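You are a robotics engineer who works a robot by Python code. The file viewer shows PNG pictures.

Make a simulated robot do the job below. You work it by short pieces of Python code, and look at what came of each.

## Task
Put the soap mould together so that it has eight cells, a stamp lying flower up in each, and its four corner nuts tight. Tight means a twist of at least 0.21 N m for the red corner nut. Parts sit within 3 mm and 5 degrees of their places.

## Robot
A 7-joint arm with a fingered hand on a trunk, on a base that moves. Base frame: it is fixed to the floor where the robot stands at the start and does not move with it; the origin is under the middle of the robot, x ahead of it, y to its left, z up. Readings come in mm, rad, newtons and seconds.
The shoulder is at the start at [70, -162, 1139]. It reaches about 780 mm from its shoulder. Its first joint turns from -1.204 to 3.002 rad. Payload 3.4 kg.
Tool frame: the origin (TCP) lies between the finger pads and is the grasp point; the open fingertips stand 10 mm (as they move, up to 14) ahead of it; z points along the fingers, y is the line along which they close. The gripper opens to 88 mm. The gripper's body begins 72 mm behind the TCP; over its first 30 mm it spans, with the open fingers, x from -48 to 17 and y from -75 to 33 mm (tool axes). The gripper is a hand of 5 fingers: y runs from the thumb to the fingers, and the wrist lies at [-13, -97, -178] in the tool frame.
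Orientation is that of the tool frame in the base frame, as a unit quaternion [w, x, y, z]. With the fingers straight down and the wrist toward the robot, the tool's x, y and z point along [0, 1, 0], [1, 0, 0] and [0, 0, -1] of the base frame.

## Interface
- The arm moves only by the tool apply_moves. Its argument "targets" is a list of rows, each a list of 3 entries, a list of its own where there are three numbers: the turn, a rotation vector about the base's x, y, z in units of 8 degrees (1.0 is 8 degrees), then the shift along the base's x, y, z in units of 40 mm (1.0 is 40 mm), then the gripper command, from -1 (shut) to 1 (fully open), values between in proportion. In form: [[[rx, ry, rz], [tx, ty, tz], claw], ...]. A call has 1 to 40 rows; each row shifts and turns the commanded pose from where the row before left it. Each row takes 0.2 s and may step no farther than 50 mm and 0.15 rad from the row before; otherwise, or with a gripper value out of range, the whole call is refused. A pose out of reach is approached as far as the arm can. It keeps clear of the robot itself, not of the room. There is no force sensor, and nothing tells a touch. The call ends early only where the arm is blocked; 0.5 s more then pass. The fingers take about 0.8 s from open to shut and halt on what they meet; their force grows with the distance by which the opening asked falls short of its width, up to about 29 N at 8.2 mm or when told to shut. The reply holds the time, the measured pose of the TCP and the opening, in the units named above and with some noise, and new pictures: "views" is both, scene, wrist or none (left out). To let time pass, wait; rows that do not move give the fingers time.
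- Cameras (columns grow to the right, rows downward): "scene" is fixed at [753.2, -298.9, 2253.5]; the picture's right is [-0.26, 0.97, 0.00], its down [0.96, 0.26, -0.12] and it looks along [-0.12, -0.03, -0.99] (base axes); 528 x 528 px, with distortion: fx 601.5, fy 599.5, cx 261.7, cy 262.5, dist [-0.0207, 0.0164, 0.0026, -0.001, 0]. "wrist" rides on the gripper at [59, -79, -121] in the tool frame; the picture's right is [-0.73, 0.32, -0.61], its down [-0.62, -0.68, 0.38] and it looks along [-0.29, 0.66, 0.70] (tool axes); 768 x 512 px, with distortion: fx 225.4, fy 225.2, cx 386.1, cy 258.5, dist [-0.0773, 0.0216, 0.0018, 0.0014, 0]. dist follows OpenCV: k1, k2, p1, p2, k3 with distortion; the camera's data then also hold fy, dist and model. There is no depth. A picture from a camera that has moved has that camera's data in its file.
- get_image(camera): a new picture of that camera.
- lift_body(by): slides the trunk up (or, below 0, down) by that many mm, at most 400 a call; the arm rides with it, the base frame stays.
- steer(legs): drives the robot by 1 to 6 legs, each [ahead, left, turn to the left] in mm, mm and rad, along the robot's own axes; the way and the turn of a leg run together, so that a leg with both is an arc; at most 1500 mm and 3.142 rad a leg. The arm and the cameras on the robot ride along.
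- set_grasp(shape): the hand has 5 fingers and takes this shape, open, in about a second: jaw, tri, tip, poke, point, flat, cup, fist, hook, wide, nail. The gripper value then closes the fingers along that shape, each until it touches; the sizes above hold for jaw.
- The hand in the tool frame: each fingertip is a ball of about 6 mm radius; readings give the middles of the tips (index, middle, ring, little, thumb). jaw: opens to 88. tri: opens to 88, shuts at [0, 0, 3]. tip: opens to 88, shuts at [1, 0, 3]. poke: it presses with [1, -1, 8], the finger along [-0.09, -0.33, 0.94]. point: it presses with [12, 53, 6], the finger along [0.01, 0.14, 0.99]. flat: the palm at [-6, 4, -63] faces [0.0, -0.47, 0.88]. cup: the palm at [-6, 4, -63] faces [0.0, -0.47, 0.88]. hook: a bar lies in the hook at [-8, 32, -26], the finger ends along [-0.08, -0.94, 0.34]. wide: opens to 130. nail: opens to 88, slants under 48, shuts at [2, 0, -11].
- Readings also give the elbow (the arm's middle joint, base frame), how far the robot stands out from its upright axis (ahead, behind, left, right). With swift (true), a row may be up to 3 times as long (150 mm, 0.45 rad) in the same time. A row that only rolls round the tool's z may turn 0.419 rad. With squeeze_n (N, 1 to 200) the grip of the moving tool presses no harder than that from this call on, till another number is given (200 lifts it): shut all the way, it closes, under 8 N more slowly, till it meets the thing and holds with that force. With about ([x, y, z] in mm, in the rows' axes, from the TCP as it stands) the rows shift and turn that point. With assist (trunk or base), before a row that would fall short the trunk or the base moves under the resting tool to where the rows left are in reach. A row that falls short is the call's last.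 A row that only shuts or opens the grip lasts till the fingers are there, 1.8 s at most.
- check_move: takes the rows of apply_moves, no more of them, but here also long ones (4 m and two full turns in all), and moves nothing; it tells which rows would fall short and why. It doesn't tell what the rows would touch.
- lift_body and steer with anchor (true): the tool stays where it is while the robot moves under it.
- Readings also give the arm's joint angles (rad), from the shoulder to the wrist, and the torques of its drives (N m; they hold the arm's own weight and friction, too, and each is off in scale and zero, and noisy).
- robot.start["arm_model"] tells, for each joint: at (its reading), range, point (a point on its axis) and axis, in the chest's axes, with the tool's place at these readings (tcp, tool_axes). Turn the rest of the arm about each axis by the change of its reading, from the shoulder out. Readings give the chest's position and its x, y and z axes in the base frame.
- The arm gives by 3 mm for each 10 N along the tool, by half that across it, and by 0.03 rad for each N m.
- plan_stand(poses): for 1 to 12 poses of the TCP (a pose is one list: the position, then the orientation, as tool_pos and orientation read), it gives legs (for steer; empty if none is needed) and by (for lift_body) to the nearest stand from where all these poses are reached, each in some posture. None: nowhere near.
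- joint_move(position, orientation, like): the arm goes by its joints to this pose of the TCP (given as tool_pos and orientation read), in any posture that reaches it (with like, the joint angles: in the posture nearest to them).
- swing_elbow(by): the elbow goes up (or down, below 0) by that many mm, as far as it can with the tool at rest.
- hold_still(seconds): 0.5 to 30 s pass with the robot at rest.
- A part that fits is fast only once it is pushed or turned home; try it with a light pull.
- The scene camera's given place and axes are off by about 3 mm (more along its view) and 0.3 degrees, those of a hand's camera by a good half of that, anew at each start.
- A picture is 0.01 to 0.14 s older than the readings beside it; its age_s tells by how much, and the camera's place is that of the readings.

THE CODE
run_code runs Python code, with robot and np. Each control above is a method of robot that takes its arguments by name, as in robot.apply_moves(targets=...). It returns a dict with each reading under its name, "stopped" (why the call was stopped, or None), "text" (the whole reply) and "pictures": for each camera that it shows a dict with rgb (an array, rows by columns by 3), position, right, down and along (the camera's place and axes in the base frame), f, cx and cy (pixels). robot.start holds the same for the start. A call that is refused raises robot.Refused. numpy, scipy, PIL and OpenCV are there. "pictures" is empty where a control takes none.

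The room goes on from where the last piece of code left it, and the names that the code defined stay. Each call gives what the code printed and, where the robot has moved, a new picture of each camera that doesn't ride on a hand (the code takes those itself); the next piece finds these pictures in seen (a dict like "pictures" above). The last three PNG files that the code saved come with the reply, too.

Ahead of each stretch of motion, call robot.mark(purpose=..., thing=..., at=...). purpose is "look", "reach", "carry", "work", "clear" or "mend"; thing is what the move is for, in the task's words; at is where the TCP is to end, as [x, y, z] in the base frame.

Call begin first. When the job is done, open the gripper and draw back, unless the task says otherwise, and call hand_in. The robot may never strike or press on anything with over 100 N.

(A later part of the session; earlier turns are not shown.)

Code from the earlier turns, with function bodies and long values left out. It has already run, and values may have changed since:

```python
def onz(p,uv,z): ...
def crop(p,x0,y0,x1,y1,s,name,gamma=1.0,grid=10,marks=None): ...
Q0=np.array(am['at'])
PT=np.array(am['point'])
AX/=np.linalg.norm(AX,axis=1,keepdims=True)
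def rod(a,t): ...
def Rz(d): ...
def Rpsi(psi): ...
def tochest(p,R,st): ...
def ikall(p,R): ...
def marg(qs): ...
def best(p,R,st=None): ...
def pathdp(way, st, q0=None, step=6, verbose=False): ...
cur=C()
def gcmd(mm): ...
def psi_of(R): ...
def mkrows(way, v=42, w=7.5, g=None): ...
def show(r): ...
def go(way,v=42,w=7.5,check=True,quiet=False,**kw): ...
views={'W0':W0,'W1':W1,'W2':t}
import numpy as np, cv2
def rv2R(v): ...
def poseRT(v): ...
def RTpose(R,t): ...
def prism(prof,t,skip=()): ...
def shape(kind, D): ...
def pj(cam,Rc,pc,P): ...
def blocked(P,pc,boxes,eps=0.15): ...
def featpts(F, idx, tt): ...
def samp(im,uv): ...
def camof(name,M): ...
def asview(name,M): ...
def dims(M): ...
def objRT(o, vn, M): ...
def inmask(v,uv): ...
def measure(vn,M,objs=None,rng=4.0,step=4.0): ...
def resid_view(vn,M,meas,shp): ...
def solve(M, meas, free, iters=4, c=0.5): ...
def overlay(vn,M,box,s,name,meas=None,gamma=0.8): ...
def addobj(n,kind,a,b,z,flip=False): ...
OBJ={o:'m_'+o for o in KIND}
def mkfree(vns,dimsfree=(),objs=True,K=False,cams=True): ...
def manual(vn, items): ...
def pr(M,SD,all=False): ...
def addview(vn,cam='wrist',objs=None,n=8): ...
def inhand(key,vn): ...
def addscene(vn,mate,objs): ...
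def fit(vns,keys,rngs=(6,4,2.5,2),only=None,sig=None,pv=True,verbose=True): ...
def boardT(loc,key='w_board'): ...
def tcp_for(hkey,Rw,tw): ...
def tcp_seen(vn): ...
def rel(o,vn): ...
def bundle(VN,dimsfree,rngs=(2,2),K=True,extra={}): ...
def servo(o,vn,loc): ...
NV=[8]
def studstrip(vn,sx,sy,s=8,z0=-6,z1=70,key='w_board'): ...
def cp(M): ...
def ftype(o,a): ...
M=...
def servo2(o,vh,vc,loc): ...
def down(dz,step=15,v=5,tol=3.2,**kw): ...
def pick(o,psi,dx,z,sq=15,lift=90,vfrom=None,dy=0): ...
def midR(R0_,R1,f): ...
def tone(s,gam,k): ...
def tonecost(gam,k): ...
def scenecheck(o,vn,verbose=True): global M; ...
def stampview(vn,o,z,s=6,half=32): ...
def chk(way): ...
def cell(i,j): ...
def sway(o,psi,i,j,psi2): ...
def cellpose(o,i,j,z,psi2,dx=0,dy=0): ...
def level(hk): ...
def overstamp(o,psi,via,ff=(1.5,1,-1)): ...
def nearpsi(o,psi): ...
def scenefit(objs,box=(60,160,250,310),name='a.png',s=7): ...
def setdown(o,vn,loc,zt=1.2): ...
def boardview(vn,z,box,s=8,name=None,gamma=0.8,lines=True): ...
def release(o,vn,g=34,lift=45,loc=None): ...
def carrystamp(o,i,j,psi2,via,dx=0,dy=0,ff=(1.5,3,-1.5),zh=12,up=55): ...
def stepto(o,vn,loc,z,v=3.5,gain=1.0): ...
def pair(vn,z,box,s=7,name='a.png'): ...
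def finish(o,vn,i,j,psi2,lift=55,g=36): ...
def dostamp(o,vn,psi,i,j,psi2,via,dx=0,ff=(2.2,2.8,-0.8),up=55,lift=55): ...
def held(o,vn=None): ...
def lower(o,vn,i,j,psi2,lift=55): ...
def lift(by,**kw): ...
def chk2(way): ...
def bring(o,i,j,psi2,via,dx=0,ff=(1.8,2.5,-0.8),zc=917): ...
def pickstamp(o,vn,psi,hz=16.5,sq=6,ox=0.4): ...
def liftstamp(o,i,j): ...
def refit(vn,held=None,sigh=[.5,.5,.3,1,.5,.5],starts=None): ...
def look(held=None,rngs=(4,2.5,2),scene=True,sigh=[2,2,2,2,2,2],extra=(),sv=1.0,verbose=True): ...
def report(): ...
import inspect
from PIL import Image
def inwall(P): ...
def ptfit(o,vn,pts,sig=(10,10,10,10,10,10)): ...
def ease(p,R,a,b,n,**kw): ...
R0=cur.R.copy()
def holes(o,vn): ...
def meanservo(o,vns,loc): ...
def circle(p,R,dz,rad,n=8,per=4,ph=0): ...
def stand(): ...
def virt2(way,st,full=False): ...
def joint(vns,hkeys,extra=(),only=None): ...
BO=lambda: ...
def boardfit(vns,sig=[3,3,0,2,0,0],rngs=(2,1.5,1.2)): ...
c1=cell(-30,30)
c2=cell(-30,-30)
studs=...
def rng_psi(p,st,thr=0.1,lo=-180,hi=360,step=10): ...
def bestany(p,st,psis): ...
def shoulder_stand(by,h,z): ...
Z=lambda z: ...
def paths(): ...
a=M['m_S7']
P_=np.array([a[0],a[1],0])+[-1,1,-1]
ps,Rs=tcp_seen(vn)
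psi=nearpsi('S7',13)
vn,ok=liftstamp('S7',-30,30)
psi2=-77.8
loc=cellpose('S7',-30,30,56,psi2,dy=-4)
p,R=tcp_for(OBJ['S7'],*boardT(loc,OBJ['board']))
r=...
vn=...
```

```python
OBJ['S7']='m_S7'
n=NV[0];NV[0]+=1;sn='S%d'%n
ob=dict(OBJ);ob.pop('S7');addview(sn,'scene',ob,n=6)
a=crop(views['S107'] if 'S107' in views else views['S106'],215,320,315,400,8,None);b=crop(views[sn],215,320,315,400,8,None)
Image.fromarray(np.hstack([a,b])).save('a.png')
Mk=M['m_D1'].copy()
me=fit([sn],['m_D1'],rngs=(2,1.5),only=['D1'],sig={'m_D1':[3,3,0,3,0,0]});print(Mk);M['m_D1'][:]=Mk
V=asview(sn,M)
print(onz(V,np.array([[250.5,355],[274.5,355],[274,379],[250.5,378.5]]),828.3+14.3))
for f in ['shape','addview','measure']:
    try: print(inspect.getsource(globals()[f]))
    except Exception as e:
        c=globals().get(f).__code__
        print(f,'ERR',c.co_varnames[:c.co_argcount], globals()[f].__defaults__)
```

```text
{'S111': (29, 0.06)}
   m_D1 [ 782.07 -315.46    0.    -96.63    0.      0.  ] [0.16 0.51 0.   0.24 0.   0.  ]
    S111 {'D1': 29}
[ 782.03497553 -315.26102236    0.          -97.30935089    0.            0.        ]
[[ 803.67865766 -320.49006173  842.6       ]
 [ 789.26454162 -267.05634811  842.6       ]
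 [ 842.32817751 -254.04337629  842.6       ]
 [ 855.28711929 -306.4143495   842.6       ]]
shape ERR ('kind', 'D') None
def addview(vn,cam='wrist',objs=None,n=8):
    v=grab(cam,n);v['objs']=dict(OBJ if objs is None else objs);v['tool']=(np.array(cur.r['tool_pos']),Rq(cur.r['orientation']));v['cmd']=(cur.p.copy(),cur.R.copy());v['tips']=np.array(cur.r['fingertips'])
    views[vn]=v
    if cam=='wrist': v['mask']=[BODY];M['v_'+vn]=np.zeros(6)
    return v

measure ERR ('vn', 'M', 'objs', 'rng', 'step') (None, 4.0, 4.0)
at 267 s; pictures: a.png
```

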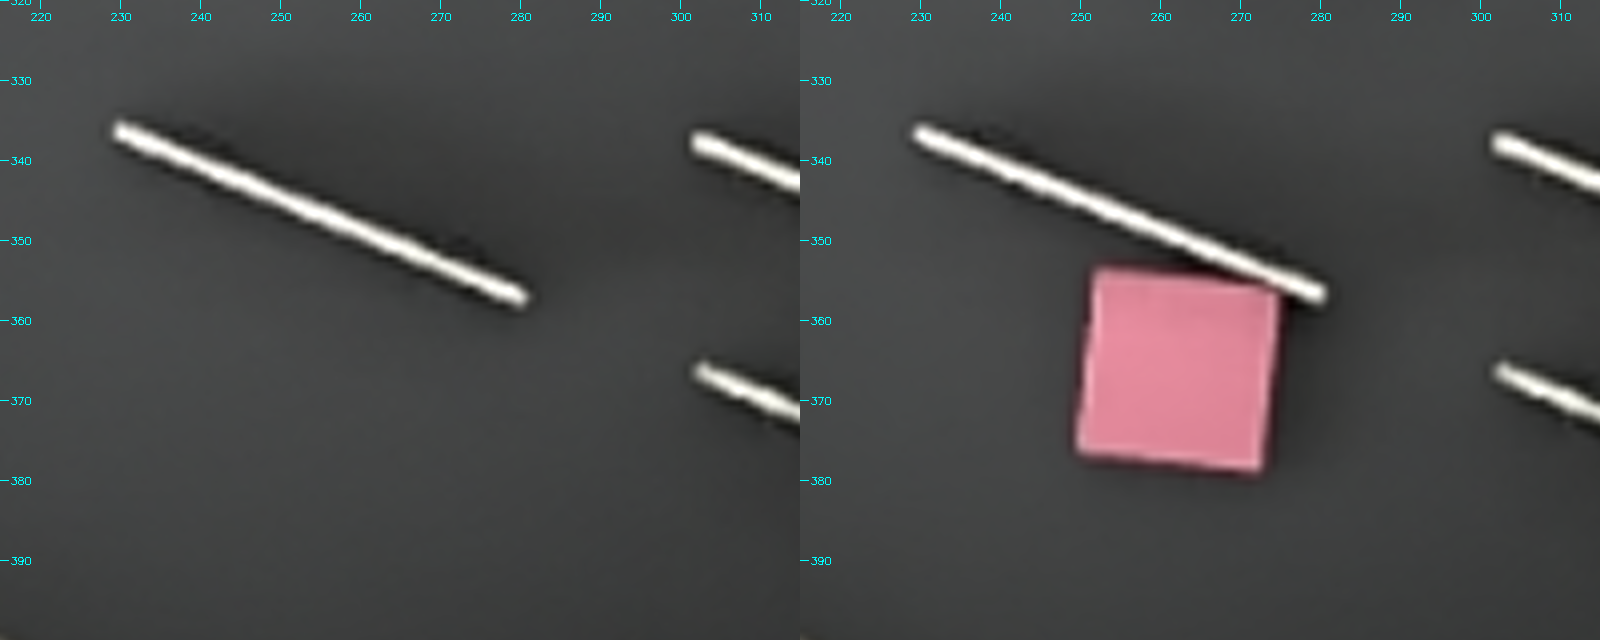

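```python
M['m_D1'][:]=[782.07,-315.4,0,-96.7,0,0]
M['w_S7']=np.array([821.5,-286.3,828.3+14.3,99,180,0.]);OBJ['S7']='w_S7';views[sn]['objs']['S7']='w_S7'
me=fit([sn],['w_S7'],rngs=(3,2,1.5),only=['S7'],sig={'w_S7':[3,3,0,3,0,0]})
print(onz(V,np.array([[202,418],[400,494],[0,329],[202,410]]),822))
S8=np.array([907,-53,845.])
for a in (42.7,-2.3,-47.3):
    way=[(cur.p+Z(25),-78),((780,-350,940),(a-78)/2),(S8+Z(70)+[-20,-20,0],a),(S8,a),(S8+Z(12),a),((895,-250,857),(a-60)/2),((870,-450,857),-60),((740,-590,860),-77),((720,-600,935),-77.8),(c1+Z(90),-77.8),(c1+Z(12),-77.8)]
    print(a,pathdp(way,stand(),step=10)[0],chk2(way)[:200])
print(cur.r['elbow'],cur.r['joint angles'])
```

```text
{'S111': (27, 0.19)}
   w_S7 [ 821.93 -287.66  842.6    99.04  180.      0.  ] [0.28 0.21 0.   0.75 0.   0.  ]
    S111 {'S7': 27}
[[ 972.9426313  -391.03639105  822.        ]
 [1018.56745038   90.87405141  822.        ]
 [ 899.51114168 -907.58731037  822.        ]
 [ 955.48053131 -395.9798817   822.        ]]
42.7 0.2406324632385709 would fall short: row 4, 5, 6 (row 4: joint 1 at its end (1 is at the shoulder); short by 28.0 mm and 0.0 rad; another posture of the arm reaches the last pose; with assist the robot looks for a place
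-2.3 0.373618506804536 would fall short: row 2, 3, 4, 5, 6, 7 (row 2: joint 2, 5 at its end (1 is at the shoulder); short by 51.0 mm and 0.105 rad; another posture of the arm reaches the last pose; with assist the robot loo
-47.3 0.35005114099660517 would fall short: row 2, 3, 4, 5, 6 (row 2: joint 2, 5 at its end (1 is at the shoulder); short by 99.0 mm and 0.087 rad; another posture of the arm reaches the last pose; with assist the robot looks 
[591.4, -339.2, 1293.0] [-0.513, 2.155, -1.595, 1.792, 2.501, 0.213, 1.375]
at 267 s; pictures: scene
```

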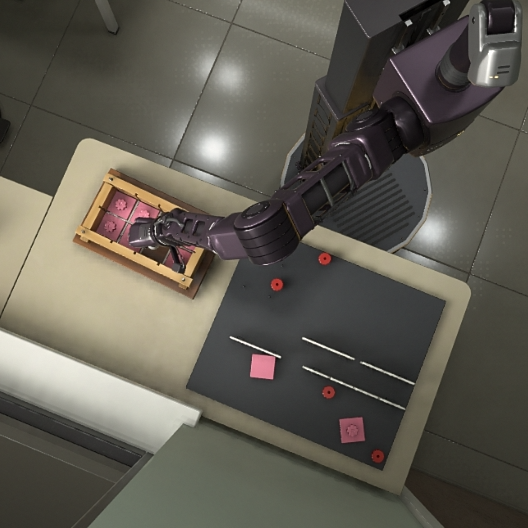

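```python
s0=stand()
pm=np.array([740,-300,985.]);am=-15
qs,el=ikall(*tochest(pm,Rpsi(am),s0))
for q,e in zip(qs,el):
    if q[0]>0.8 and q[2]<-1 and q[4]>0: print(q.round(2),(Rz(s0[2])@e+[s0[0],s0[1],s0[3]]).round(0),marg(q[None]).round(2))
a=-2.3
way=[(pm,am),(S8+Z(70)+[-20,-20,0],a),(S8,a),(S8+Z(12),a),((895,-250,857),(a-60)/2),((870,-450,857),-60),((740,-590,860),-77),((720,-600,935),-77.8),(c1+Z(90),-77.8),(c1+Z(12),-77.8)]
v,o=pathdp(way,s0,step=10);print(v);print(o[::4].round(2))
q0=np.array([1.6,1.5,-2.1,1.9,1.2,-0.7,1.1])
v,o=pathdp(way,s0,step=10,q0=q0);print(v);print(o[::4].round(2) if v>-1 else o)
```

```text
[ 1.55  2.04 -1.56  2.22  1.09 -0.8   1.77] [ 470. -484. 1167.] [0.3]
[ 1.64  2.04 -1.62  2.22  1.1  -0.84  1.74] [ 470. -484. 1154.] [0.3]
[ 1.74  2.04 -1.67  2.22  1.1  -0.89  1.71] [ 470. -483. 1142.] [0.3]
[ 1.83  2.05 -1.73  2.22  1.1  -0.93  1.68] [ 470. -482. 1130.] [0.3]
[ 1.92  2.06 -1.78  2.22  1.1  -0.98  1.65] [ 471. -480. 1117.] [0.3]
[ 2.01  2.07 -1.83  2.22  1.1  -1.02  1.62] [ 472. -477. 1105.] [0.3]
[ 2.1   2.08 -1.87  2.22  1.09 -1.06  1.6 ] [ 472. -474. 1093.] [0.3]
[ 2.18  2.09 -1.92  2.22  1.09 -1.11  1.57] [ 474. -470. 1081.] [0.3]
[ 2.26  2.11 -1.95  2.22  1.08 -1.15  1.55] [ 475. -466. 1070.] [0.26]
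[ 2.34  2.12 -1.99  2.22  1.08 -1.2   1.52] [ 476. -461. 1058.] [0.22]
[ 2.41  2.14 -2.02  2.22  1.07 -1.24  1.5 ] [ 478. -455. 1047.] [0.17]
[ 2.48  2.16 -2.05  2.22  1.06 -1.28  1.47] [ 480. -449. 1036.] [0.13]
[ 2.55  2.18 -2.08  2.22  1.05 -1.33  1.44] [ 482. -443. 1026.] [0.09]
[ 2.61  2.2  -2.1   2.22  1.04 -1.37  1.42] [ 484. -435. 1016.] [0.04]
[ 2.68  2.23 -2.12  2.22  1.03 -1.41  1.39] [ 486. -428. 1006.] [0.]
[ 0.84  2.11 -1.17  2.22  0.93 -0.46  2.13] [ 476. -463. 1264.] [0.3]
[ 0.92  2.1  -1.21  2.22  0.97 -0.5   2.06] [ 475. -468. 1252.] [0.3]
[ 1.    2.08 -1.25  2.22  1.   -0.54  2.01] [ 474. -472. 1240.] [0.3]
[ 1.08  2.07 -1.3   2.22  1.03 -0.58  1.96] [ 472. -476. 1228.] [0.3]
[ 1.17  2.06 -1.35  2.22  1.05 -0.62  1.91] [ 471. -479. 1216.] [0.3]
[ 1.26  2.05 -1.4   2.22  1.06 -0.67  1.87] [ 471. -481. 1204.] [0.3]
[ 1.36  2.04 -1.45  2.22  1.07 -0.71  1.84] [ 470. -483. 1192.] [0.3]
[ 1.45  2.04 -1.51  2.22  1.08 -0.76  1.8 ] [ 470. -484. 1179.] [0.3]
0.29066559378653245
[[   2.44    0.32    2.04    2.22   -1.09   -1.08   -1.38  262.86 -281.72  210.4 ]
 [   2.24    0.19    2.21    2.06   -0.96   -1.06   -1.23  315.06 -241.79  171.44]
 [   2.03    0.06    2.25    1.81   -0.89   -1.03   -1.    352.84 -201.64  119.47]
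 [   1.81   -0.02    2.18    1.47   -0.87   -0.98   -0.71  373.82 -178.35   57.24]
 [   1.62    0.05    2.24    1.21   -0.79   -0.85   -0.7   377.27 -198.82   -1.42]
 [   1.7     0.13    2.26    1.34   -0.76   -0.83   -0.75  372.56 -223.44   20.3 ]
 [   1.68    0.25    2.19    1.39   -0.69   -0.81   -0.69  362.92 -260.14   14.65]
 [   1.6     0.37    2.09    1.36   -0.66   -0.8    -0.53  348.45 -296.21   -5.14]
 [   1.53    0.54    2.04    1.25   -0.7    -0.74   -0.34  320.35 -341.71  -22.73]
 [   1.57    0.72    2.08    1.23   -0.73   -0.67   -0.36  286.2  -382.31  -12.69]
 [   1.57    0.84    2.05    1.33   -0.67   -0.75   -0.4   257.19 -407.36  -13.13]
 [   1.65    0.9     1.9     1.41   -0.73   -0.84   -0.34  241.23 -419.04    4.72]
 [   1.82    0.89    1.74    1.66   -0.74   -1.01   -0.49  238.79 -417.91   38.08]
 [   1.82    0.97    1.85    1.78   -0.62   -1.09   -0.73  219.53 -430.57   30.49]]
0.31682213309231205
[[   1.83    2.05   -1.73    2.22    1.1    -0.93    1.68  -42.42 -448.13  -33.98]
 [   1.23    1.75   -1.37    2.06    0.95   -0.72    1.95   45.81 -469.77   14.77]
 [   1.01    1.45   -1.12    1.81    0.95   -0.75    1.85  128.97 -464.4   -22.36]
 [   0.78    1.03   -0.62    1.47    0.91   -0.92    1.44  207.62 -417.15 -106.64]
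 [   0.64    0.68   -0.2     1.21    0.71   -0.94    1.08  237.56 -349.72 -179.43]
 [   0.49    0.72    0.01    1.34    0.59   -1.03    1.19  204.22 -364.75 -190.75]
 [   0.33    0.76    0.26    1.39    0.48   -1.07    1.28  166.16 -378.71 -198.25]
 [   0.22    0.77    0.5     1.36    0.4    -1.09    1.31  141.12 -385.65 -201.12]
 [   0.22    0.77    0.74    1.25    0.28   -1.08    1.25  136.48 -388.93 -199.02]
 [   0.78    0.58    1.47    1.23   -0.29   -1.07    0.51  243.3  -353.69 -169.46]
 [   1.      0.68    1.79    1.33   -0.44   -1.03    0.16  252.7  -377.31 -125.33]
 [   1.24    0.81    1.83    1.41   -0.58   -1.04   -0.02  248.59 -404.36  -69.1 ]
 [   1.71    0.87    1.75    1.66   -0.72   -1.07   -0.41  245.11 -415.73   19.44]
 [   1.88    0.98    1.84    1.78   -0.63   -1.07   -0.77  214.44 -432.18   39.58]]
at 267 s; pictures: none, as the robot has not moved
```

```python
def fam(p,R,st,f):
    qs,el=ikall(*tochest(p,R,st))
    if len(qs)==0: return -1,None
    k={'L':(qs[:,0]>0.6)&(qs[:,2]>0.8)&(qs[:,4]<0.3),'R':(qs[:,0]>0.6)&(qs[:,2]<-0.8)&(qs[:,4]>-0.3)}[f]
    if not k.any(): return -1,None
    m=marg(qs[k]);return m.max(),qs[k][m.argmax()]
def Rtilt(psi,al):
    R=Rpsi(psi);u=R[:,0];return rv2R(np.cross([0,0,1.],u)*np.radians(al))@R
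print(-Rtilt(-81,30)[:,2])
C7=np.array([821.9,-287.7,839.7]);u=Rpsi(-81)[:,0]
b=np.array([587,-625,874.])
T=[('S8 -2',S8,Rpsi(-2.3)),('S8 43',S8,Rpsi(42.7)),('S8 -47',S8,Rpsi(-47.3)),('c1',c1+Z(15),Rpsi(-77.8)),('c1hi',c1+Z(90),Rpsi(-77.8)),('c2',c2+Z(15),Rpsi(-77.8)),('c2hi',c2+Z(90),Rpsi(-77.8)),
('LD',(813,-77,862),Rpsi(-4)),('LDb',b,Rpsi(-7)),('LDbhi',b+Z(60),Rpsi(-7)),('LD180',(813,-77,862),Rpsi(176)),('LDb180',b,Rpsi(173)),('D1',(782,-315,862),Rpsi(-4)),('D3',(760,-13,862),Rpsi(-4)),('Dr',cell(60,0)+Z(34),Rpsi(-97)),('Drhi',cell(60,0)+Z(94),Rpsi(-97)),('Dl',cell(-60,0)+Z(34),Rpsi(-97)),('Dlhi',cell(-60,0)+Z(94),Rpsi(-97)),('N4',(948,16,838),Rpsi(20))]
for al in(0,15,30,45): T.append(('pick%d'%al,C7+14*u,Rtilt(-81,al)))
for p in[(800,-450,866),(700,-400,866)]:
  for ps in(-81,-45,-110): T.append(('put %s %d'%(p[:2],ps),p,Rtilt(ps,-65)))
for nm,p,R in T:
    print('%-22s'%nm,*['%s %5.2f %-48s'%(f,*(lambda m,q:(m,q.round(1) if q is not None else ''))(*fam(p,R,s0,f))) for f in 'LR'],'any %.2f'%best(p,R,s0)[0])
for f in 'LR':
    for k,v in studs.items(): print(f,k,''.join('#' if fam(v+Z(12),Rpsi(a),s0,f)[0]>0.1 else '.' for a in range(-180,180,10)))
```

```text
[0.49384417 0.07821723 0.8660254 ]
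S8 -2                  L  0.41 [ 1.6  0.   2.2  1.2 -0.7 -0.9 -0.6]             R  0.97 [ 1.3  1.  -1.6  1.2  1.1 -0.4  1.7]             any 0.97
S8 43                  L  0.10 [ 1.7  0.3  2.4  1.1 -1.4 -1.3 -1.1]             R  0.59 [ 1.1  1.1 -1.2  1.1  2.2 -0.8 -0.1]             any 0.59
S8 -47                 L  0.49 [ 1.   0.1  0.8  0.8 -0.8 -0.8  1.4]             R  0.51 [ 1.3  0.7 -1.6  0.8  0.7 -0.9  2.5]             any 0.57
c1                     L  0.56 [ 2.4  1.1  1.8  1.7 -0.6 -0.8 -1.2]             R  0.46 [ 0.6  2.1 -2.   1.7 -0.3 -0.5 -2.3]             any 0.56
c1hi                   L  0.54 [ 2.4  0.9  1.6  1.8 -0.8 -0.9 -1. ]             R  0.25 [ 0.6  2.3 -1.8  1.8  0.  -0.4 -2.6]             any 0.54
c2                     L  0.38 [ 2.5  1.1  1.6  1.9 -0.6 -1.  -1.3]             R  0.29 [ 0.9  2.3 -2.1  1.9 -0.3 -0.6 -2.5]             any 0.53
c2hi                   L  0.38 [ 2.5  0.9  1.4  2.  -0.8 -1.  -1.1]             R  0.13 [ 0.6  2.4 -1.9  2.  -0.2 -0.5 -2.4]             any 0.38
LD                     L  0.26 [ 1.8 -0.1  2.3  1.8 -0.6 -1.  -1. ]             R  0.73 [ 1.2  1.2 -1.6  1.8  0.6 -0.7  2.2]             any 0.73
LDb                    L -1.00                                                  R  0.22 [ 1.   2.3 -2.3  1.5  0.6  0.9  1.9]             any 0.22
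LDbhi                  L -1.00                                                  R  0.26 [ 0.6  2.3 -2.3  1.5  0.9  1.2  1.8]             any 0.26
LD180                  L -1.00                                                  R -1.00                                                  any -1.00
LDb180                 L  0.34 [ 1.7  1.4  2.2  0.7 -0.   1.1 -0.3]             R -1.00                                                  any 0.34
D1                     L  0.27 [ 2.2  0.7  2.3  1.9 -1.1 -1.1 -1.6]             R  0.61 [ 0.9  1.9 -1.6  1.9  0.4 -0.1  2.3]             any 0.61
D3                     L  0.09 [ 1.9 -0.3  2.5  1.9 -0.5 -0.9 -1.1]             R  0.52 [ 1.3  1.1 -1.7  1.9  0.5 -0.9  2.5]             any 0.52
Dr                     L  0.73 [ 2.2  1.3  1.6  1.5 -0.7 -0.7 -0.7]             R  0.42 [ 0.6  2.1 -2.1  1.5 -0.1 -0.3 -2.1]             any 0.73
Drhi                   L  0.67 [ 2.3  1.1  1.5  1.5 -0.8 -0.7 -0.5]             R  0.30 [ 0.6  2.3 -2.   1.5  0.3 -0.3 -2.6]             any 0.67
Dl                     L  0.63 [ 2.   0.9  1.9  1.9 -0.4 -0.8 -0.8]             R  0.40 [ 0.6  2.2 -1.8  1.9  0.3 -0.7 -2.6]             any 0.63
Dlhi                   L  0.57 [ 2.   0.8  1.7  1.9 -0.6 -0.8 -0.5]             R  0.15 [ 1.3  2.4 -1.8  1.9  0.7 -1.   2.8]             any 0.57
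N4                     L  0.44 [ 1.4  0.2  2.1  0.6 -1.  -1.  -0.5]             R  0.58 [ 1.2  0.7 -1.5  0.6  2.2 -0.6  0.2]             any 0.58
pick0                  L  0.57 [ 1.5  0.2  2.   1.3 -1.3 -0.3  0.8]             R  0.15 [ 0.8  1.3 -1.1  1.3  0.5 -1.3  2.8]             any 0.57
pick15                 L  0.68 [ 1.4  0.3  1.9  1.  -1.9 -0.6  1.4]             R  0.34 [ 1.5  1.1 -2.2  1.   1.1 -1.1  2.7]             any 0.68
pick30                 L -1.00                                                  R -1.00                                                  any -1.00
pick45                 L -1.00                                                  R -1.00                                                  any -1.00
put (800, -450) -81    L  0.12 [ 0.6  0.2  1.9  1.8 -2.1  0.8 -2.9]             R  0.11 [ 2.3  2.5 -2.4  1.8  2.1  0.9  0.7]             any 0.72
put (800, -450) -45    L -1.00                                                  R  0.20 [ 2.   2.4 -2.4  1.5  1.1  0.7  2. ]             any 0.75
put (800, -450) -110   L  0.52 [ 1.1  0.2  2.   1.7 -1.7  0.6  2.5]             R  0.01 [ 2.8  2.6 -2.5  1.7  2.1  1.3  0.2]             any 0.63
put (700, -400) -81    L  0.22 [ 0.6 -0.1  2.   2.2 -2.   0.9 -2.8]             R -1.00                                                  any 0.34
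put (700, -400) -45    L -1.00                                                  R  0.09 [ 1.7  2.5 -2.5  1.9  1.4  0.9  1.6]             any 0.49
put (700, -400) -110   L  0.29 [ 1.2 -0.   2.3  2.1 -1.7  0.8  2.7]             R -1.00                                                  any 0.40
L FL ##################.................#
L FR .......#######......................
L NL ##############...............#######
L NR .##########.........................
R FL ........###############.............
R FR .......#########....................
R NL ...######################...........
R NR .#############......................
at 267 s; pictures: none, as the robot has not moved
```

```python
def fkall(q):
    R=np.eye(3);t=np.zeros(3);pts=[]
    for i in range(7):
        pts.append(R@PT[i]+t)
        Ri=rod(AX[i],q[i]-Q0[i]);t=t+R@(PT[i]-Ri@PT[i]);R=R@Ri
    return R@np.array(robot.start['arm_model']['tcp'])+t,R@R0_arm,np.array(pts)
R0_arm=np.array(robot.start['arm_model']['tool_axes']).T
print('R0 global still arm?',np.round(R0,2))
def fkw(q,st):
    p,R,pts=fkall(q);Rb=Rz(st[2]);o=np.array([st[0],st[1],st[3]]);return Rb@p+o,Rb@R,pts@Rb.T+o
print(fkw(np.array(cur.r['joint angles']),s0)[0],cur.r['tool_pos'],psi_of(fkw(np.array(cur.r['joint angles']),s0)[1]))
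```

```text
R0 global still arm? [[-0.04  0.99  0.12]
 [ 0.72  0.11 -0.69]
 [-0.69  0.06 -0.72]]
[ 621.14328832 -605.84422832  914.01278204] [622.6, -602.7, 911.5] -78.404669704773
at 267 s; pictures: none, as the robot has not moved
```

```python
R0=R0_arm.copy()
import types,dis
used={}
def gl(c):
    s_={i.argval for i in dis.get_instructions(c) if i.opname=='LOAD_GLOBAL'}
    for k_ in c.co_consts:
        if isinstance(k_,types.CodeType): s_|=gl(k_)
    return s_
for nm,f in list(globals().items()):
    if isinstance(f,types.FunctionType) and f.__globals__ is globals():
        for g_ in gl(f.__code__):
            if g_ in globals() and not isinstance(globals()[g_],(types.FunctionType,types.ModuleType,type)): used.setdefault(g_,[]).append(nm)
print({k_:v_[:4] for k_,v_ in used.items()})
qs,el=ikall(*tochest(cur.p,cur.R,s0));i=np.abs(qs-cur.r['joint angles']).max(1).argmin();print(qs[i].round(2),cur.r['joint angles'])
for nm,p,R in T:
    print('%-22s'%nm,*['%s %5.2f %-40s'%(f,*(lambda m,q:(m,q.round(1) if q is not None else ''))(*fam(p,R,s0,f))) for f in 'LR'],'any %.2f'%best(p,R,s0)[0])
for f in 'LR':
    for k,v in studs.items(): print(f,k,''.join('#' if fam(v+Z(12),Rpsi(a),s0,f)[0]>0.1 else '.' for a in range(-180,180,10)))
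```

```text
{'robot': ['grab', 'virt', 'go', 'chk'], 'Q0': ['fk', 'ikall', 'fkall'], 'TCP0': ['fk'], 'AX': ['fk', 'ikall', 'fkall'], 'R0': ['fk', 'ikall'], 'PT': ['fk', 'ikall', 'fkall'], 'RD': ['Rpsi', 'objRT', 'inhand', 'tcp_for'], 'RG': ['ik', 'wrapto', 'ikall', 'marg'], 'd4': ['ikall'], 'q4s': ['ikall'], 'SH': ['ikall'], 'SW': ['ikall'], 'W_tool': ['ikall'], 'WR': ['ikall'], 'i4': ['ikall'], 's': ['virt'], 'cur': ['mkrows', 'show', 'go', 'addview'], 'views': ['camof', 'asview', 'objRT', 'measure'], 'PCT': ['objRT', 'tcp_seen'], 'CT': ['objRT', 'tcp_seen'], 'GAM': ['colok', 'prep', 'measure', '_prep'], 'KIND': ['measure', 'resid_view', 'solve', 'overlay'], 'M': ['addobj', 'mkfree', 'addview', 'inhand'], 'S0': ['addobj'], 'Z6': ['mkfree', 'fit', 'look'], 'OBJ': ['addview', 'look', 'pick', 'cell'], 'BODY': ['addview'], 'LAST': ['look'], 'NV': ['look', 'scenefit'], 'g': ['tonecost'], 'profs': ['tonecost'], 'erf': ['tonecost'], 'D': ['report', 'holes'], 't2': ['report'], 'vn': ['report'], 't': ['inwall'], 'R': ['inwall'], 'HY': ['holes'], 'HX': ['holes'], 'c1': ['paths'], 'c2': ['paths'], 'studs': ['paths'], 'R0_arm': ['fkall']}
[-0.53  2.16 -1.58  1.81  2.54  0.22  1.35] [-0.513, 2.155, -1.595, 1.792, 2.501, 0.213, 1.375]
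S8 -2                  L  0.41 [ 1.6  0.   2.2  1.2 -1.3 -0.5 -0.7]     R  0.53 [ 1.5  1.  -2.   1.2  1.  -0.9  1.4]     any 0.53
S8 43                  L  0.45 [ 1.5  0.2  2.1  1.1 -1.1 -1.  -1.6]     R  0.86 [ 1.3  1.1 -1.7  1.1  1.7 -0.5 -0. ]     any 0.86
S8 -47                 L  0.42 [ 1.4  0.   2.   0.8 -2.4 -0.8  1.1]     R  0.23 [ 1.6  0.7 -2.3  0.8  1.4 -1.2  1.9]     any 0.44
c1                     L  0.73 [ 2.2  1.1  1.8  1.7 -0.6 -0.3 -1.6]     R  0.46 [ 0.6  2.1 -2.   1.7  0.9 -0.6  2.5]     any 0.73
c1hi                   L  0.70 [ 1.8  0.9  1.7  1.8 -1.1 -0.7 -0.9]     R  0.25 [ 0.6  2.3 -1.8  1.8  1.1 -0.6  2.1]     any 0.70
c2                     L  0.59 [ 1.8  1.1  2.   1.9 -0.7 -0.7 -1.4]     R  0.33 [ 0.8  2.2 -2.1  1.9  0.6 -0.6  2.6]     any 0.59
c2hi                   L  0.50 [ 1.7  0.9  1.7  2.  -0.9 -0.9 -1.1]     R  0.13 [ 0.6  2.4 -1.9  2.   0.9 -0.6  2.3]     any 0.50
LD                     L  0.26 [ 1.8 -0.1  2.3  1.8 -0.7 -0.5 -1.4]     R  0.32 [ 1.7  1.2 -2.2  1.8  0.8 -1.1  1.8]     any 0.32
LDb                    L  0.14 [ 2.7  1.4  1.1  1.5 -1.2 -1.3 -2.2]     R  0.22 [ 1.   2.3 -2.3  1.5  0.7  0.4  1.2]     any 0.23
LDbhi                  L  0.10 [ 2.9  1.2  0.9  1.5 -1.3 -1.3 -2.2]     R  0.26 [ 0.6  2.3 -2.3  1.5  1.1  0.6  1.1]     any 0.26
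LD180                  L -1.00                                          R -1.00                                          any -1.00
LDb180                 L -1.00                                          R -1.00                                          any -1.00
D1                     L  0.42 [ 1.8  0.4  2.1  1.9 -0.7 -1.  -2. ]     R  0.61 [ 0.7  1.9 -1.4  1.9  0.6 -0.6  1.7]     any 0.61
D3                     L  0.09 [ 1.9 -0.3  2.5  1.9 -0.5 -0.4 -1.6]     R  0.22 [ 1.8  1.  -2.3  1.9  0.8 -1.2  2.1]     any 0.22
Dr                     L  0.85 [ 2.1  1.3  1.7  1.5 -1.6 -0.3 -0.4]     R  0.42 [ 0.6  2.1 -2.1  1.5  1.5 -0.5  2.1]     any 0.85
Drhi                   L  0.88 [ 2.   1.2  1.6  1.5 -1.6 -0.5 -0.3]     R  0.30 [ 0.6  2.3 -2.   1.5  1.5 -0.6  1.9]     any 0.88
Dl                     L  0.63 [ 2.   0.9  1.9  1.9 -1.  -0.3 -0.8]     R  0.40 [ 0.6  2.2 -1.8  1.9  1.1 -0.8  2.6]     any 0.63
Dlhi                   L  0.57 [ 1.5  0.7  1.8  1.9 -1.3 -0.8 -0.3]     R  0.23 [ 0.7  2.3 -1.7  1.9  1.3 -1.   2.4]     any 0.57
N4                     L  0.58 [ 1.4  0.2  1.9  0.6 -1.3 -0.7 -0.6]     R  0.58 [ 1.2  0.7 -1.5  0.6  1.2 -0.7  0.5]     any 0.58
pick0                  L  0.57 [ 1.5  0.2  2.   1.3 -2.2 -0.7  1. ]     R  0.04 [ 1.8  1.2 -2.4  1.3  1.3 -1.4  2.4]     any 0.57
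pick15                 L  0.38 [ 1.4  0.3  2.   1.  -2.4 -1.   1.1]     R -1.00                                          any 0.42
pick30                 L -1.00                                          R -1.00                                          any -1.00
pick45                 L -1.00                                          R -1.00                                          any -1.00
put (800, -450) -81    L  0.25 [ 1.2  0.5  2.3  1.8  0.3 -1.1 -0.6]     R  0.21 [ 1.2  1.8 -2.3  1.8 -0.2 -1.2 -2.4]     any 0.68
put (800, -450) -45    L  0.21 [ 2.7  1.4  1.9  1.5 -0.9 -1.2 -1.5]     R  0.37 [ 0.6  1.7 -2.2  1.5  2.1  1.   1.5]     any 0.71
put (800, -450) -110   L  0.55 [ 1.1  0.1  2.   1.7  0.1 -0.2  0.2]     R -1.00                                          any 0.55
put (700, -400) -81    L  0.14 [ 1.   0.2  2.3  2.2 -2.6  1.3  2.8]     R -1.00                                          any 0.34
put (700, -400) -45    L -1.00                                          R  0.12 [ 0.9  1.9 -2.4  1.9  2.1  1.3  1.1]     any 0.51
put (700, -400) -110   L  0.27 [ 1.2 -0.   2.3  2.1 -2.5  0.5  2.7]     R -1.00                                          any 0.33
L FL .#######################............
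L FR .......#########....................
L NL ####################..........######
L NR ..##########.#####..................
R FL .......####################.........
R FR .......#########....................
R NL ......###########################...
R NR ...###########....#.................
at 267 s; pictures: none, as the robot has not moved
```

```python
qs,el=ikall(*tochest(cur.p+Z(30),cur.R,s0))
k=(qs[:,2]<0)&(qs[:,1]>1.6)&(qs[:,0]<1.6)
for q,e in list(zip(qs[k],el[k]))[::2]: print(q.round(2),(Rz(s0[2])@e+[s0[0],s0[1],s0[3]]).round(0))
for al in(0,10,18,25): print('pick99',al,*fam(C7+14*u,Rtilt(99,-al),s0,'R'))
for p in[(660,-230,866),(660,-130,866),(680,-400,866),(860,-430,866)]:
    print(p,' '.join('%d:%.2f'%(ps,fam(p,Rtilt(ps,62),s0,'R')[0]) for ps in(-40,-20,0,20,40,60,80,100)),'| up',' '.join('%.2f'%fam(np.array(p)-Z(28),Rpsi(ps),s0,'R')[0] for ps in(-40,-20,0,20,40,60,80,100)))
```

```text
[-1.14  2.23 -1.5   1.83  1.97  0.6   2.2 ] [ 640. -277. 1233.]
[-1.01  2.23 -1.52  1.83  1.97  0.52  2.14] [ 633. -285. 1251.]
[-0.89  2.23 -1.55  1.83  1.99  0.44  2.06] [ 624. -294. 1268.]
[-0.76  2.23 -1.58  1.83  2.02  0.36  1.97] [ 613. -305. 1284.]
[-0.64  2.23 -1.61  1.83  2.09  0.28  1.84] [ 601. -316. 1298.]
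[-0.51  2.23 -1.63  1.83  2.23  0.21  1.63] [ 588. -328. 1311.]
[-0.39  2.24 -1.66  1.83  2.54  0.14  1.26] [ 574. -340. 1321.]
[-0.21  2.25 -1.7   1.83 -2.81  0.12  0.23] [ 551. -360. 1333.]
[-0.09  2.26 -1.72  1.83 -2.35  0.17 -0.28] [ 535. -373. 1339.]
[ 0.03  2.27 -1.74  1.83 -2.15  0.24 -0.55] [ 519. -387. 1342.]
[ 0.15  2.29 -1.75  1.83 -2.05  0.32 -0.71] [ 502. -400. 1343.]
[ 0.26  2.3  -1.77  1.83 -2.    0.4  -0.82] [ 485. -413. 1341.]
[ 0.37  2.32 -1.78  1.83 -1.98  0.48 -0.9 ] [ 468. -426. 1338.]
[ 0.48  2.33 -1.79  1.83 -1.97  0.56 -0.97] [ 451. -438. 1332.]
[ 0.59  2.35 -1.79  1.83 -1.98  0.64 -1.03] [ 434. -450. 1324.]
[ 0.69  2.37 -1.79  1.83 -1.99  0.73 -1.09] [ 419. -461. 1314.]
[ 0.8   2.38 -1.79  1.83 -2.01  0.81 -1.14] [ 404. -471. 1302.]
[ 0.9   2.4  -1.79  1.83 -2.03  0.89 -1.2 ] [ 390. -480. 1289.]
[ 1.    2.42 -1.79  1.83 -2.05  0.97 -1.25] [ 377. -488. 1273.]
[ 1.1   2.43 -1.78  1.83 -2.08  1.04 -1.3 ] [ 365. -494. 1257.]
[ 1.2   2.45 -1.77  1.83 -2.11  1.12 -1.35] [ 354. -500. 1239.]
[ 1.29  2.46 -1.76  1.83 -2.15  1.2  -1.4 ] [ 346. -504. 1219.]
[ 1.39  2.48 -1.75  1.83 -2.19  1.27 -1.45] [ 338. -507. 1199.]
[ 1.49  2.49 -1.74  1.83 -2.23  1.34 -1.51] [ 333. -509. 1178.]
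[ 1.58  2.5  -1.72  1.83 -2.27  1.41 -1.56] [ 329. -509. 1157.]
[-1.08  2.23 -1.51  1.83 -1.17 -0.56 -0.97] [ 636. -281. 1242.]
[-0.95  2.23 -1.54  1.83 -1.16 -0.48 -1.04] [ 628. -290. 1260.]
[-0.83  2.23 -1.57  1.83 -1.14 -0.4  -1.12] [ 619. -299. 1276.]
[-0.7   2.23 -1.59  1.83 -1.09 -0.32 -1.23] [ 607. -310. 1291.]
[-0.58  2.23 -1.62  1.83 -1.   -0.24 -1.39] [ 595. -322. 1305.]
[-0.45  2.24 -1.65  1.83 -0.79 -0.17 -1.67] [ 581. -334. 1316.]
[-0.33  2.24 -1.67  1.83 -0.33 -0.12 -2.18] [ 567. -347. 1326.]
[-0.21  2.25 -1.7   1.83  0.34 -0.12 -2.91] [ 551. -360. 1333.]
[-0.03  2.27 -1.73  1.83  0.91 -0.21  2.71] [ 527. -380. 1341.]
[ 0.09  2.28 -1.74  1.83  1.05 -0.28  2.5 ] [ 510. -393. 1343.]
[ 0.2   2.29 -1.76  1.83  1.12 -0.36  2.37] [ 493. -407. 1342.]
[ 0.32  2.31 -1.77  1.83  1.16 -0.44  2.28] [ 476. -420. 1340.]
[ 0.43  2.32 -1.78  1.83  1.17 -0.52  2.2 ] [ 459. -432. 1335.]
[ 0.54  2.34 -1.79  1.83  1.17 -0.6   2.14] [ 443. -444. 1328.]
[ 0.64  2.36 -1.79  1.83  1.16 -0.69  2.08] [ 426. -455. 1320.]
[ 0.75  2.37 -1.79  1.83  1.14 -0.77  2.02] [ 411. -466. 1309.]
[ 0.85  2.39 -1.79  1.83  1.12 -0.85  1.97] [ 396. -475. 1296.]
[ 0.95  2.41 -1.79  1.83  1.1  -0.93  1.92] [ 383. -484. 1281.]
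[ 1.05  2.42 -1.79  1.83  1.07 -1.01  1.87] [ 371. -491. 1265.]
[ 1.15  2.44 -1.78  1.83  1.04 -1.08  1.82] [ 359. -497. 1248.]
[ 1.25  2.46 -1.77  1.83  1.01 -1.16  1.77] [ 350. -502. 1229.]
[ 1.34  2.47 -1.76  1.83  0.97 -1.23  1.72] [ 342. -506. 1209.]
[ 1.44  2.48 -1.75  1.83  0.93 -1.31  1.66] [ 335. -508. 1189.]
[ 1.53  2.5  -1.73  1.83  0.89 -1.38  1.61] [ 330. -509. 1168.]
pick99 0 0.05717824326578258 [ 1.39896206  1.23507567 -2.45323855  0.5224518   0.01443771  1.35654176  1.01745232]
pick99 10 -1 None
pick99 18 -1 None
pick99 25 -1 None
(660, -230, 866) -40:-1.00 -20:-1.00 0:-1.00 20:-1.00 40:-1.00 60:-1.00 80:0.14 100:0.31 | up -1.00 0.05 0.12 0.18 0.28 0.41 0.54 0.58
(660, -130, 866) -40:-1.00 -20:-1.00 0:-1.00 20:-1.00 40:-1.00 60:-1.00 80:0.05 100:0.17 | up -1.00 -1.00 0.06 -1.00 0.21 0.32 0.44 0.58
(680, -400, 866) -40:-1.00 -20:-1.00 0:-1.00 20:-1.00 40:0.13 60:0.23 80:0.25 100:0.21 | up 0.37 0.40 0.48 0.50 0.53 0.58 0.58 0.36
(860, -430, 866) -40:-1.00 -20:0.07 0:0.11 20:0.34 40:0.17 60:0.70 80:0.53 100:0.12 | up 0.67 0.85 0.84 0.89 0.57 -1.00 -1.00 -1.00
at 267 s; pictures: none, as the robot has not moved
```

```python
qs,el=ikall(*tochest(cur.p+Z(50),cur.R,s0));qa=qs[np.abs(qs-cur.r['joint angles']).max(1).argmin()];print(qa.round(2))
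for pe,ae in [((860,-100,960),42.7),((860,-100,960),-2.3),((780,-300,980),0),((780,-300,980),25)]:
    m,qb=fam(np.array(pe,float),Rpsi(ae),s0,'R')
    print(pe,ae,round(m,2),qb.round(2))
    for f in np.linspace(0,1,9):
        p,R,pts=fkw(qa+(qb-qa)*f,s0);print('   ',p.round(0),(-R[:,2]).round(2),round(psi_of(R)),'cam',(p+R@[59,-79,-121]).round(0),'elb',pts[3].round(0))
```

```text
[-0.33  2.29 -1.69  1.84  2.43  0.1   1.34]
(860, -100, 960) 42.7 0.59 [ 1.83  1.41 -1.97  1.53  1.49 -0.79  0.21]
    [ 619. -601.  962.] [0.01 0.   1.  ] -78 cam [ 662. -511. 1082.] elb [ 564. -337. 1338.]
    [ 608. -564.  897.] [ 0.12 -0.19  0.98] -71 cam [ 653. -494. 1029.] elb [ 540. -387. 1318.]
    [ 612. -508.  840.] [ 0.24 -0.33  0.91] -59 cam [ 654. -455.  981.] elb [ 526. -423. 1284.]
    [ 632. -439.  800.] [ 0.35 -0.39  0.85] -42 cam [ 665. -399.  947.] elb [ 522. -443. 1242.]
    [ 664. -363.  780.] [ 0.44 -0.38  0.82] -21 cam [ 682. -334.  933.] elb [ 530. -447. 1202.]
    [ 707. -286.  784.] [ 0.46 -0.31  0.83] 0 cam [ 703. -268.  939.] elb [ 547. -437. 1170.]
    [ 757. -214.  814.] [ 0.4  -0.2   0.89] 17 cam [ 725. -205.  967.] elb [ 570. -415. 1153.]
    [ 810. -150.  873.] [ 0.25 -0.09  0.97] 31 cam [ 745. -151. 1015.] elb [ 594. -387. 1153.]
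    [ 860. -100.  960.] [-0. -0.  1.] 43 cam [ 762. -110. 1081.] elb [ 613. -359. 1173.]
(860, -100, 960) -2.3 0.27 [ 2.    1.27 -2.2   1.67  1.02 -1.15  1.39]
    [ 619. -601.  962.] [0.01 0.   1.  ] -78 cam [ 662. -511. 1082.] elb [ 564. -337. 1338.]
    [ 587. -561.  887.] [ 0.13 -0.23  0.97] -78 cam [ 643. -500. 1019.] elb [ 539. -391. 1314.]
    [ 574. -499.  822.] [ 0.26 -0.4   0.88] -73 cam [ 640. -460.  958.] elb [ 525. -429. 1273.]
    [ 581. -425.  776.] [ 0.39 -0.48  0.78] -63 cam [ 651. -396.  913.] elb [ 525. -446. 1226.]
    [ 608. -347.  751.] [ 0.51 -0.46  0.73] -48 cam [ 672. -318.  891.] elb [ 538. -443. 1182.]
    [ 655. -273.  752.] [ 0.55 -0.36  0.75] -30 cam [ 701. -236.  897.] elb [ 562. -423. 1153.]
    [ 718. -204.  783.] [ 0.49 -0.22  0.84] -15 cam [ 731. -157.  931.] elb [ 589. -393. 1144.]
    [ 791. -145.  850.] [ 0.3  -0.09  0.95] -6 cam [761. -89. 993.] elb [ 614. -358. 1159.]
    [ 860. -100.  960.] [-0.  0.  1.] -2 cam [ 783.  -38. 1081.] elb [ 628. -327. 1195.]
(780, -300, 980) 0 0.5 [ 0.85  2.06 -1.2   2.02  1.12 -0.79  1.13]
    [ 619. -601.  962.] [0.01 0.   1.  ] -78 cam [ 662. -511. 1082.] elb [ 564. -337. 1338.]
    [ 621. -550.  922.] [ 0.11 -0.15  0.98] -71 cam [ 665. -475. 1052.] elb [ 549. -359. 1336.]
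    [ 628. -499.  896.] [ 0.21 -0.25  0.94] -62 cam [ 669. -434. 1032.] elb [ 536. -380. 1332.]
    [ 639. -451.  884.] [ 0.3  -0.29  0.91] -50 cam [ 674. -393. 1024.] elb [ 523. -399. 1323.]
    [ 657. -409.  882.] [ 0.35 -0.27  0.9 ] -38 cam [ 679. -353. 1025.] elb [ 512. -416. 1312.]
    [ 680. -374.  890.] [ 0.35 -0.22  0.91] -25 cam [ 684. -317. 1035.] elb [ 503. -431. 1299.]
    [ 710. -344.  908.] [ 0.29 -0.14  0.95] -14 cam [ 689. -286. 1051.] elb [ 496. -443. 1284.]
    [ 744. -319.  937.] [ 0.17 -0.07  0.98] -6 cam [ 695. -261. 1073.] elb [ 491. -453. 1269.]
    [ 780. -300.  980.] [-0.  0.  1.] 0 cam [ 701. -241. 1101.] elb [ 488. -461. 1252.]
(780, -300, 980) 25 0.53 [ 1.48  2.04 -1.55  1.89  1.44 -0.88  0.26]
    [ 619. -601.  962.] [0.01 0.   1.  ] -78 cam [ 662. -511. 1082.] elb [ 564. -337. 1338.]
    [ 620. -555.  922.] [ 0.11 -0.16  0.98] -69 cam [ 661. -480. 1053.] elb [ 539. -370. 1338.]
    [ 627. -505.  895.] [ 0.21 -0.27  0.94] -57 cam [ 662. -443. 1035.] elb [ 516. -401. 1329.]
    [ 642. -456.  882.] [ 0.3  -0.32  0.9 ] -42 cam [ 664. -404. 1027.] elb [ 496. -428. 1311.]
    [ 661. -411.  880.] [ 0.35 -0.3   0.89] -25 cam [ 667. -367. 1029.] elb [ 480. -450. 1288.]
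    [ 686. -372.  888.] [ 0.35 -0.25  0.9 ] -8 cam [ 670. -335. 1039.] elb [ 470. -467. 1261.]
    [ 715. -340.  908.] [ 0.29 -0.17  0.94] 5 cam [ 673. -309. 1055.] elb [ 465. -478. 1231.]
    [ 748. -316.  938.] [ 0.17 -0.08  0.98] 16 cam [ 678. -291. 1076.] elb [ 465. -483. 1202.]
    [ 780. -300.  980.] [-0. -0.  1.] 25 cam [ 684. -280. 1101.] elb [ 471. -484. 1174.]
at 267 s; pictures: none, as the robot has not moved
```

```python
for pe in [(880,-80,915),(850,-130,940),(820,-220,945)]:
    print(pe)
    qs,el=ikall(*tochest(np.array(pe,float),Rpsi(42.7),s0))
    k=(qs[:,4]>0)&(qs[:,5]<0)&(qs[:,2]<0.6)
    o=np.argsort(-el[k][:,2])
    for q,e in list(zip(qs[k][o],el[k][o]))[::2]: print('  ',q.round(2),(Rz(s0[2])@e+[s0[0],s0[1],s0[3]]).round(0))
```

```text
(880, -80, 915)
   [-0.92  2.22  0.05  1.38  2.77 -0.2  -0.52] [ 638. -256. 1256.]
   [-0.93  2.16  0.14  1.38  2.41 -0.23 -0.24] [ 638. -269. 1247.]
   [-0.95  2.1   0.25  1.38  2.16 -0.29 -0.05] [ 638. -282. 1236.]
   [-0.99  2.04  0.37  1.38  1.98 -0.35  0.05] [ 637. -293. 1224.]
   [-1.05  1.99  0.51  1.38  1.84 -0.42  0.12] [ 636. -303. 1211.]
   [ 2.05  1.18 -2.56  1.38  1.79 -0.45  0.14] [ 635. -308. 1204.]
   [ 1.95  1.23 -2.37  1.38  1.69 -0.52  0.16] [ 634. -316. 1190.]
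   [ 1.8   1.27 -2.14  1.38  1.6  -0.6   0.17] [ 632. -322. 1175.]
   [ 1.6   1.29 -1.87  1.38  1.53 -0.67  0.17] [ 630. -327. 1159.]
   [ 1.38  1.3  -1.57  1.38  1.46 -0.74  0.16] [ 628. -330. 1143.]
   [ 1.15  1.29 -1.27  1.38  1.39 -0.81  0.15] [ 626. -331. 1127.]
   [ 0.96  1.27 -1.    1.38  1.33 -0.88  0.13] [ 623. -331. 1110.]
   [ 0.81  1.23 -0.77  1.38  1.27 -0.95  0.1 ] [ 621. -329. 1094.]
   [ 0.7   1.18 -0.59  1.38  1.21 -1.02  0.08] [ 618. -325. 1078.]
   [ 0.63  1.13 -0.43  1.38  1.15 -1.08  0.04] [ 615. -320. 1063.]
   [ 0.58  1.07 -0.3   1.38  1.08 -1.15  0.01] [ 612. -313. 1048.]
   [ 0.55  1.01 -0.19  1.38  1.02 -1.21 -0.03] [ 609. -304. 1034.]
   [ 0.53  0.95 -0.1   1.38  0.96 -1.27 -0.07] [ 606. -294. 1022.]
   [ 0.53  0.89 -0.01  1.38  0.9  -1.33 -0.12] [ 604. -283. 1010.]
   [ 0.53  0.83  0.08  1.38  0.83 -1.38 -0.16] [ 601. -271.  999.]
(850, -130, 940)
   [-0.59  2.17 -0.23  1.58  2.75 -0.17 -0.58] [ 613. -302. 1288.]
   [-0.56  2.1  -0.17  1.58  2.34 -0.21 -0.23] [ 611. -317. 1277.]
   [-0.54  2.03 -0.11  1.58  2.08 -0.28 -0.03] [ 610. -331. 1264.]
   [-0.53  1.96 -0.04  1.58  1.91 -0.35  0.07] [ 608. -344. 1250.]
   [-0.53  1.89  0.03  1.58  1.79 -0.43  0.13] [ 606. -355. 1235.]
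   [-0.55  1.82  0.13  1.58  1.7  -0.51  0.16] [ 604. -364. 1219.]
   [-0.61  1.76  0.27  1.58  1.62 -0.59  0.17] [ 603. -372. 1201.]
   [-0.78  1.69  0.52  1.58  1.55 -0.67  0.18] [ 601. -378. 1183.]
   [ 1.85  1.5  -2.03  1.58  1.49 -0.75  0.17] [ 599. -381. 1165.]
   [ 0.92  1.49 -1.02  1.58  1.43 -0.83  0.16] [ 597. -383. 1146.]
   [ 0.46  1.44 -0.49  1.58  1.37 -0.91  0.14] [ 595. -383. 1127.]
   [ 0.3   1.38 -0.26  1.58  1.32 -0.98  0.12] [ 593. -381. 1109.]
   [ 0.25  1.31 -0.12  1.58  1.26 -1.06  0.09] [ 591. -377. 1090.]
   [ 0.23  1.24 -0.03  1.58  1.21 -1.14  0.06] [ 589. -371. 1072.]
   [ 0.23  1.17  0.05  1.58  1.15 -1.21  0.03] [ 587. -363. 1055.]
   [ 0.25  1.1   0.12  1.58  1.1  -1.28 -0.01] [ 586. -354. 1039.]
   [ 0.27  1.04  0.18  1.58  1.04 -1.35 -0.05] [ 584. -342. 1024.]
(820, -220, 945)
   [-0.11  2.06 -0.68  1.69  2.78 -0.23 -0.81] [ 571. -373. 1290.]
   [-0.01  2.   -0.69  1.69  2.43 -0.27 -0.52] [ 566. -388. 1277.]
   [ 0.11  1.95 -0.73  1.69  2.19 -0.33 -0.33] [ 562. -401. 1262.]
   [ 0.26  1.9  -0.78  1.69  2.02 -0.41 -0.21] [ 557. -412. 1246.]
   [ 0.44  1.85 -0.88  1.69  1.89 -0.48 -0.14] [ 553. -422. 1229.]
   [ 0.67  1.81 -1.03  1.69  1.79 -0.57 -0.1 ] [ 550. -430. 1211.]
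   [ 0.97  1.78 -1.25  1.69  1.7  -0.65 -0.07] [ 546. -435. 1192.]
   [ 1.33  1.76 -1.53  1.69  1.63 -0.73 -0.06] [ 544. -439. 1172.]
   [ 1.7   1.77 -1.82  1.69  1.57 -0.82 -0.06] [ 541. -441. 1153.]
   [ 2.02  1.8  -2.05  1.69  1.51 -0.9  -0.06] [ 539. -441. 1133.]
   [ 2.28  1.83 -2.22  1.69  1.45 -0.98 -0.07] [ 538. -439. 1113.]
   [ 2.47  1.88 -2.33  1.69  1.39 -1.07 -0.08] [ 537. -434. 1093.]
   [ 2.62  1.93 -2.4   1.69  1.34 -1.15 -0.1 ] [ 536. -428. 1074.]
   [ 2.75  1.99 -2.44  1.69  1.29 -1.23 -0.13] [ 536. -420. 1056.]
   [ 2.86  2.04 -2.46  1.69  1.23 -1.31 -0.15] [ 537. -410. 1038.]
   [ 2.95  2.1  -2.47  1.69  1.17 -1.39 -0.18] [ 538. -398. 1022.]
at 267 s; pictures: none, as the robot has not moved
```

```python
robot.mark(purpose='reach',thing='stamp',at=[907.,-53.,838.])
r=go([(cur.p+[10,25,30],-75,gcmd(20),30),((740,-400,950),-20,gcmd(60)),((820,-220,945),42.7,1)],v=42,w=8)
print(r['elbow'])
r=robot.swing_elbow(by=float(1165-r['elbow'][2]));cur.r=r;show(r);print(r['elbow'],r['text'][-420:-250])
a=42.7
way=[(S8+Z(60)+[-20,-20,0],a),(S8-Z(8),a),(S8+Z(12),a),((895,-250,857),-10),((870,-450,857),-50),((740,-590,860),-77),((720,-600,935),-77.8),(c1+Z(90),-77.8),(c1+Z(8),-77.8)]
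print(chk2(way))
```

```text
t 271.1 pos [822.6, -221.3, 944.8] d [ 2.6 -1.3 -0.2] psi 42.5 dR [ 0.2  0.2 -0.2] gap 80.8 stopped None
   q [-0.513, 2.351, -0.757, 1.679, 1.183, 0.461, 1.07] tq [5.98, 10.69, 0.08, -3.86, 0.28, 0.36, 0.03]
[598.6, -274.3, 1328.9]
t 273.6 pos [822.4, -221.8, 945.3] d [ 2.4 -1.8  0.3] psi 42.7 dR [0.2 0.1 0. ] gap 81.1 stopped None
   q [0.168, 1.939, -0.757, 1.679, -0.976, 0.361, 2.817] tq [2.93, 13.74, 4.29, -2.14, 0.23, -0.39, -0.02]
[556.6, -400.2, 1260.7] 6, 0.361, 2.817]
joint torques: [2.93, 13.74, 4.29, -2.14, 0.23, -0.39, -0.02]
elbow: [556.6, -400.2, 1260.7]
out of reach, approached as far as the arm can: row 1
trunk 
would fall short: row 2, 3, 4 (row 2: joint 1 at its end (1 is at the shoulder); short by 40.0 mm and 0.0 rad; another posture of the arm reaches the last pose; with assist the robot looks for a place from which the rows are in reach)
at 274 s; pictures: scene
```

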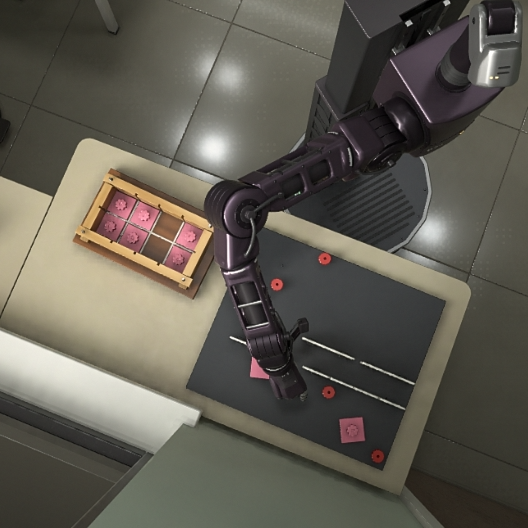

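```python
qa=np.array(cur.r['joint angles'])
for pe,ae in [((880,-80,950),42.7),((860,-110,975),42.7),((860,-110,975),20)]:
    qs,el=ikall(*tochest(np.array(pe,float),Rpsi(ae),s0))
    k=(qs[:,4]>0)&(qs[:,5]<0)&(qs[:,2]<-1.2)&(qs[:,0]>1.1)&(qs[:,0]<1.8)
    for qb in qs[k][::2]:
        L=[fkw(qa+(qb-qa)*f,s0) for f in np.linspace(0,1,17)]
        Pp=np.array([l[0] for l in L]);Cc=np.array([l[0]+l[1]@[59,-79,-121] for l in L])
        print(pe,ae,qb.round(2),'minz',Pp[:,2].min().round(),'maxx',Pp[:,0].max().round(),'cam minz',Cc[:,2].min().round(),'maxx',Cc[:,0].max().round(),'mid',Pp[8].round())
```

```text
(880, -80, 950) 42.7 [ 1.52  1.32 -1.63  1.4   1.48 -0.82  0.16] minz 940.0 maxx 942.0 cam minz 1034.0 maxx 807.0 mid [ 935. -188.  977.]
(880, -80, 950) 42.7 [ 1.27  1.31 -1.31  1.4   1.41 -0.89  0.15] minz 946.0 maxx 952.0 cam minz 1043.0 maxx 814.0 mid [ 944. -186.  995.]
(880, -80, 950) 42.7 [ 1.64  1.32 -1.79  1.4   1.51 -0.78  0.16] minz 936.0 maxx 937.0 cam minz 1029.0 maxx 804.0 mid [ 929. -187.  967.]
(860, -110, 975) 42.7 [ 1.68  1.44 -1.73  1.54  1.48 -0.88  0.17] minz 947.0 maxx 933.0 cam minz 1057.0 maxx 795.0 mid [ 928. -197. 1000.]
(860, -110, 975) 20 [ 1.74  1.42 -1.8   1.66  1.14 -1.02  0.81] minz 947.0 maxx 927.0 cam minz 1067.0 maxx 793.0 mid [ 920. -176. 1002.]
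(860, -110, 975) 20 [ 1.26  1.42 -1.25  1.66  1.09 -1.09  0.77] minz 947.0 maxx 937.0 cam minz 1068.0 maxx 798.0 mid [ 930. -170. 1026.]
at 274 s; pictures: none, as the robot has not moved
```

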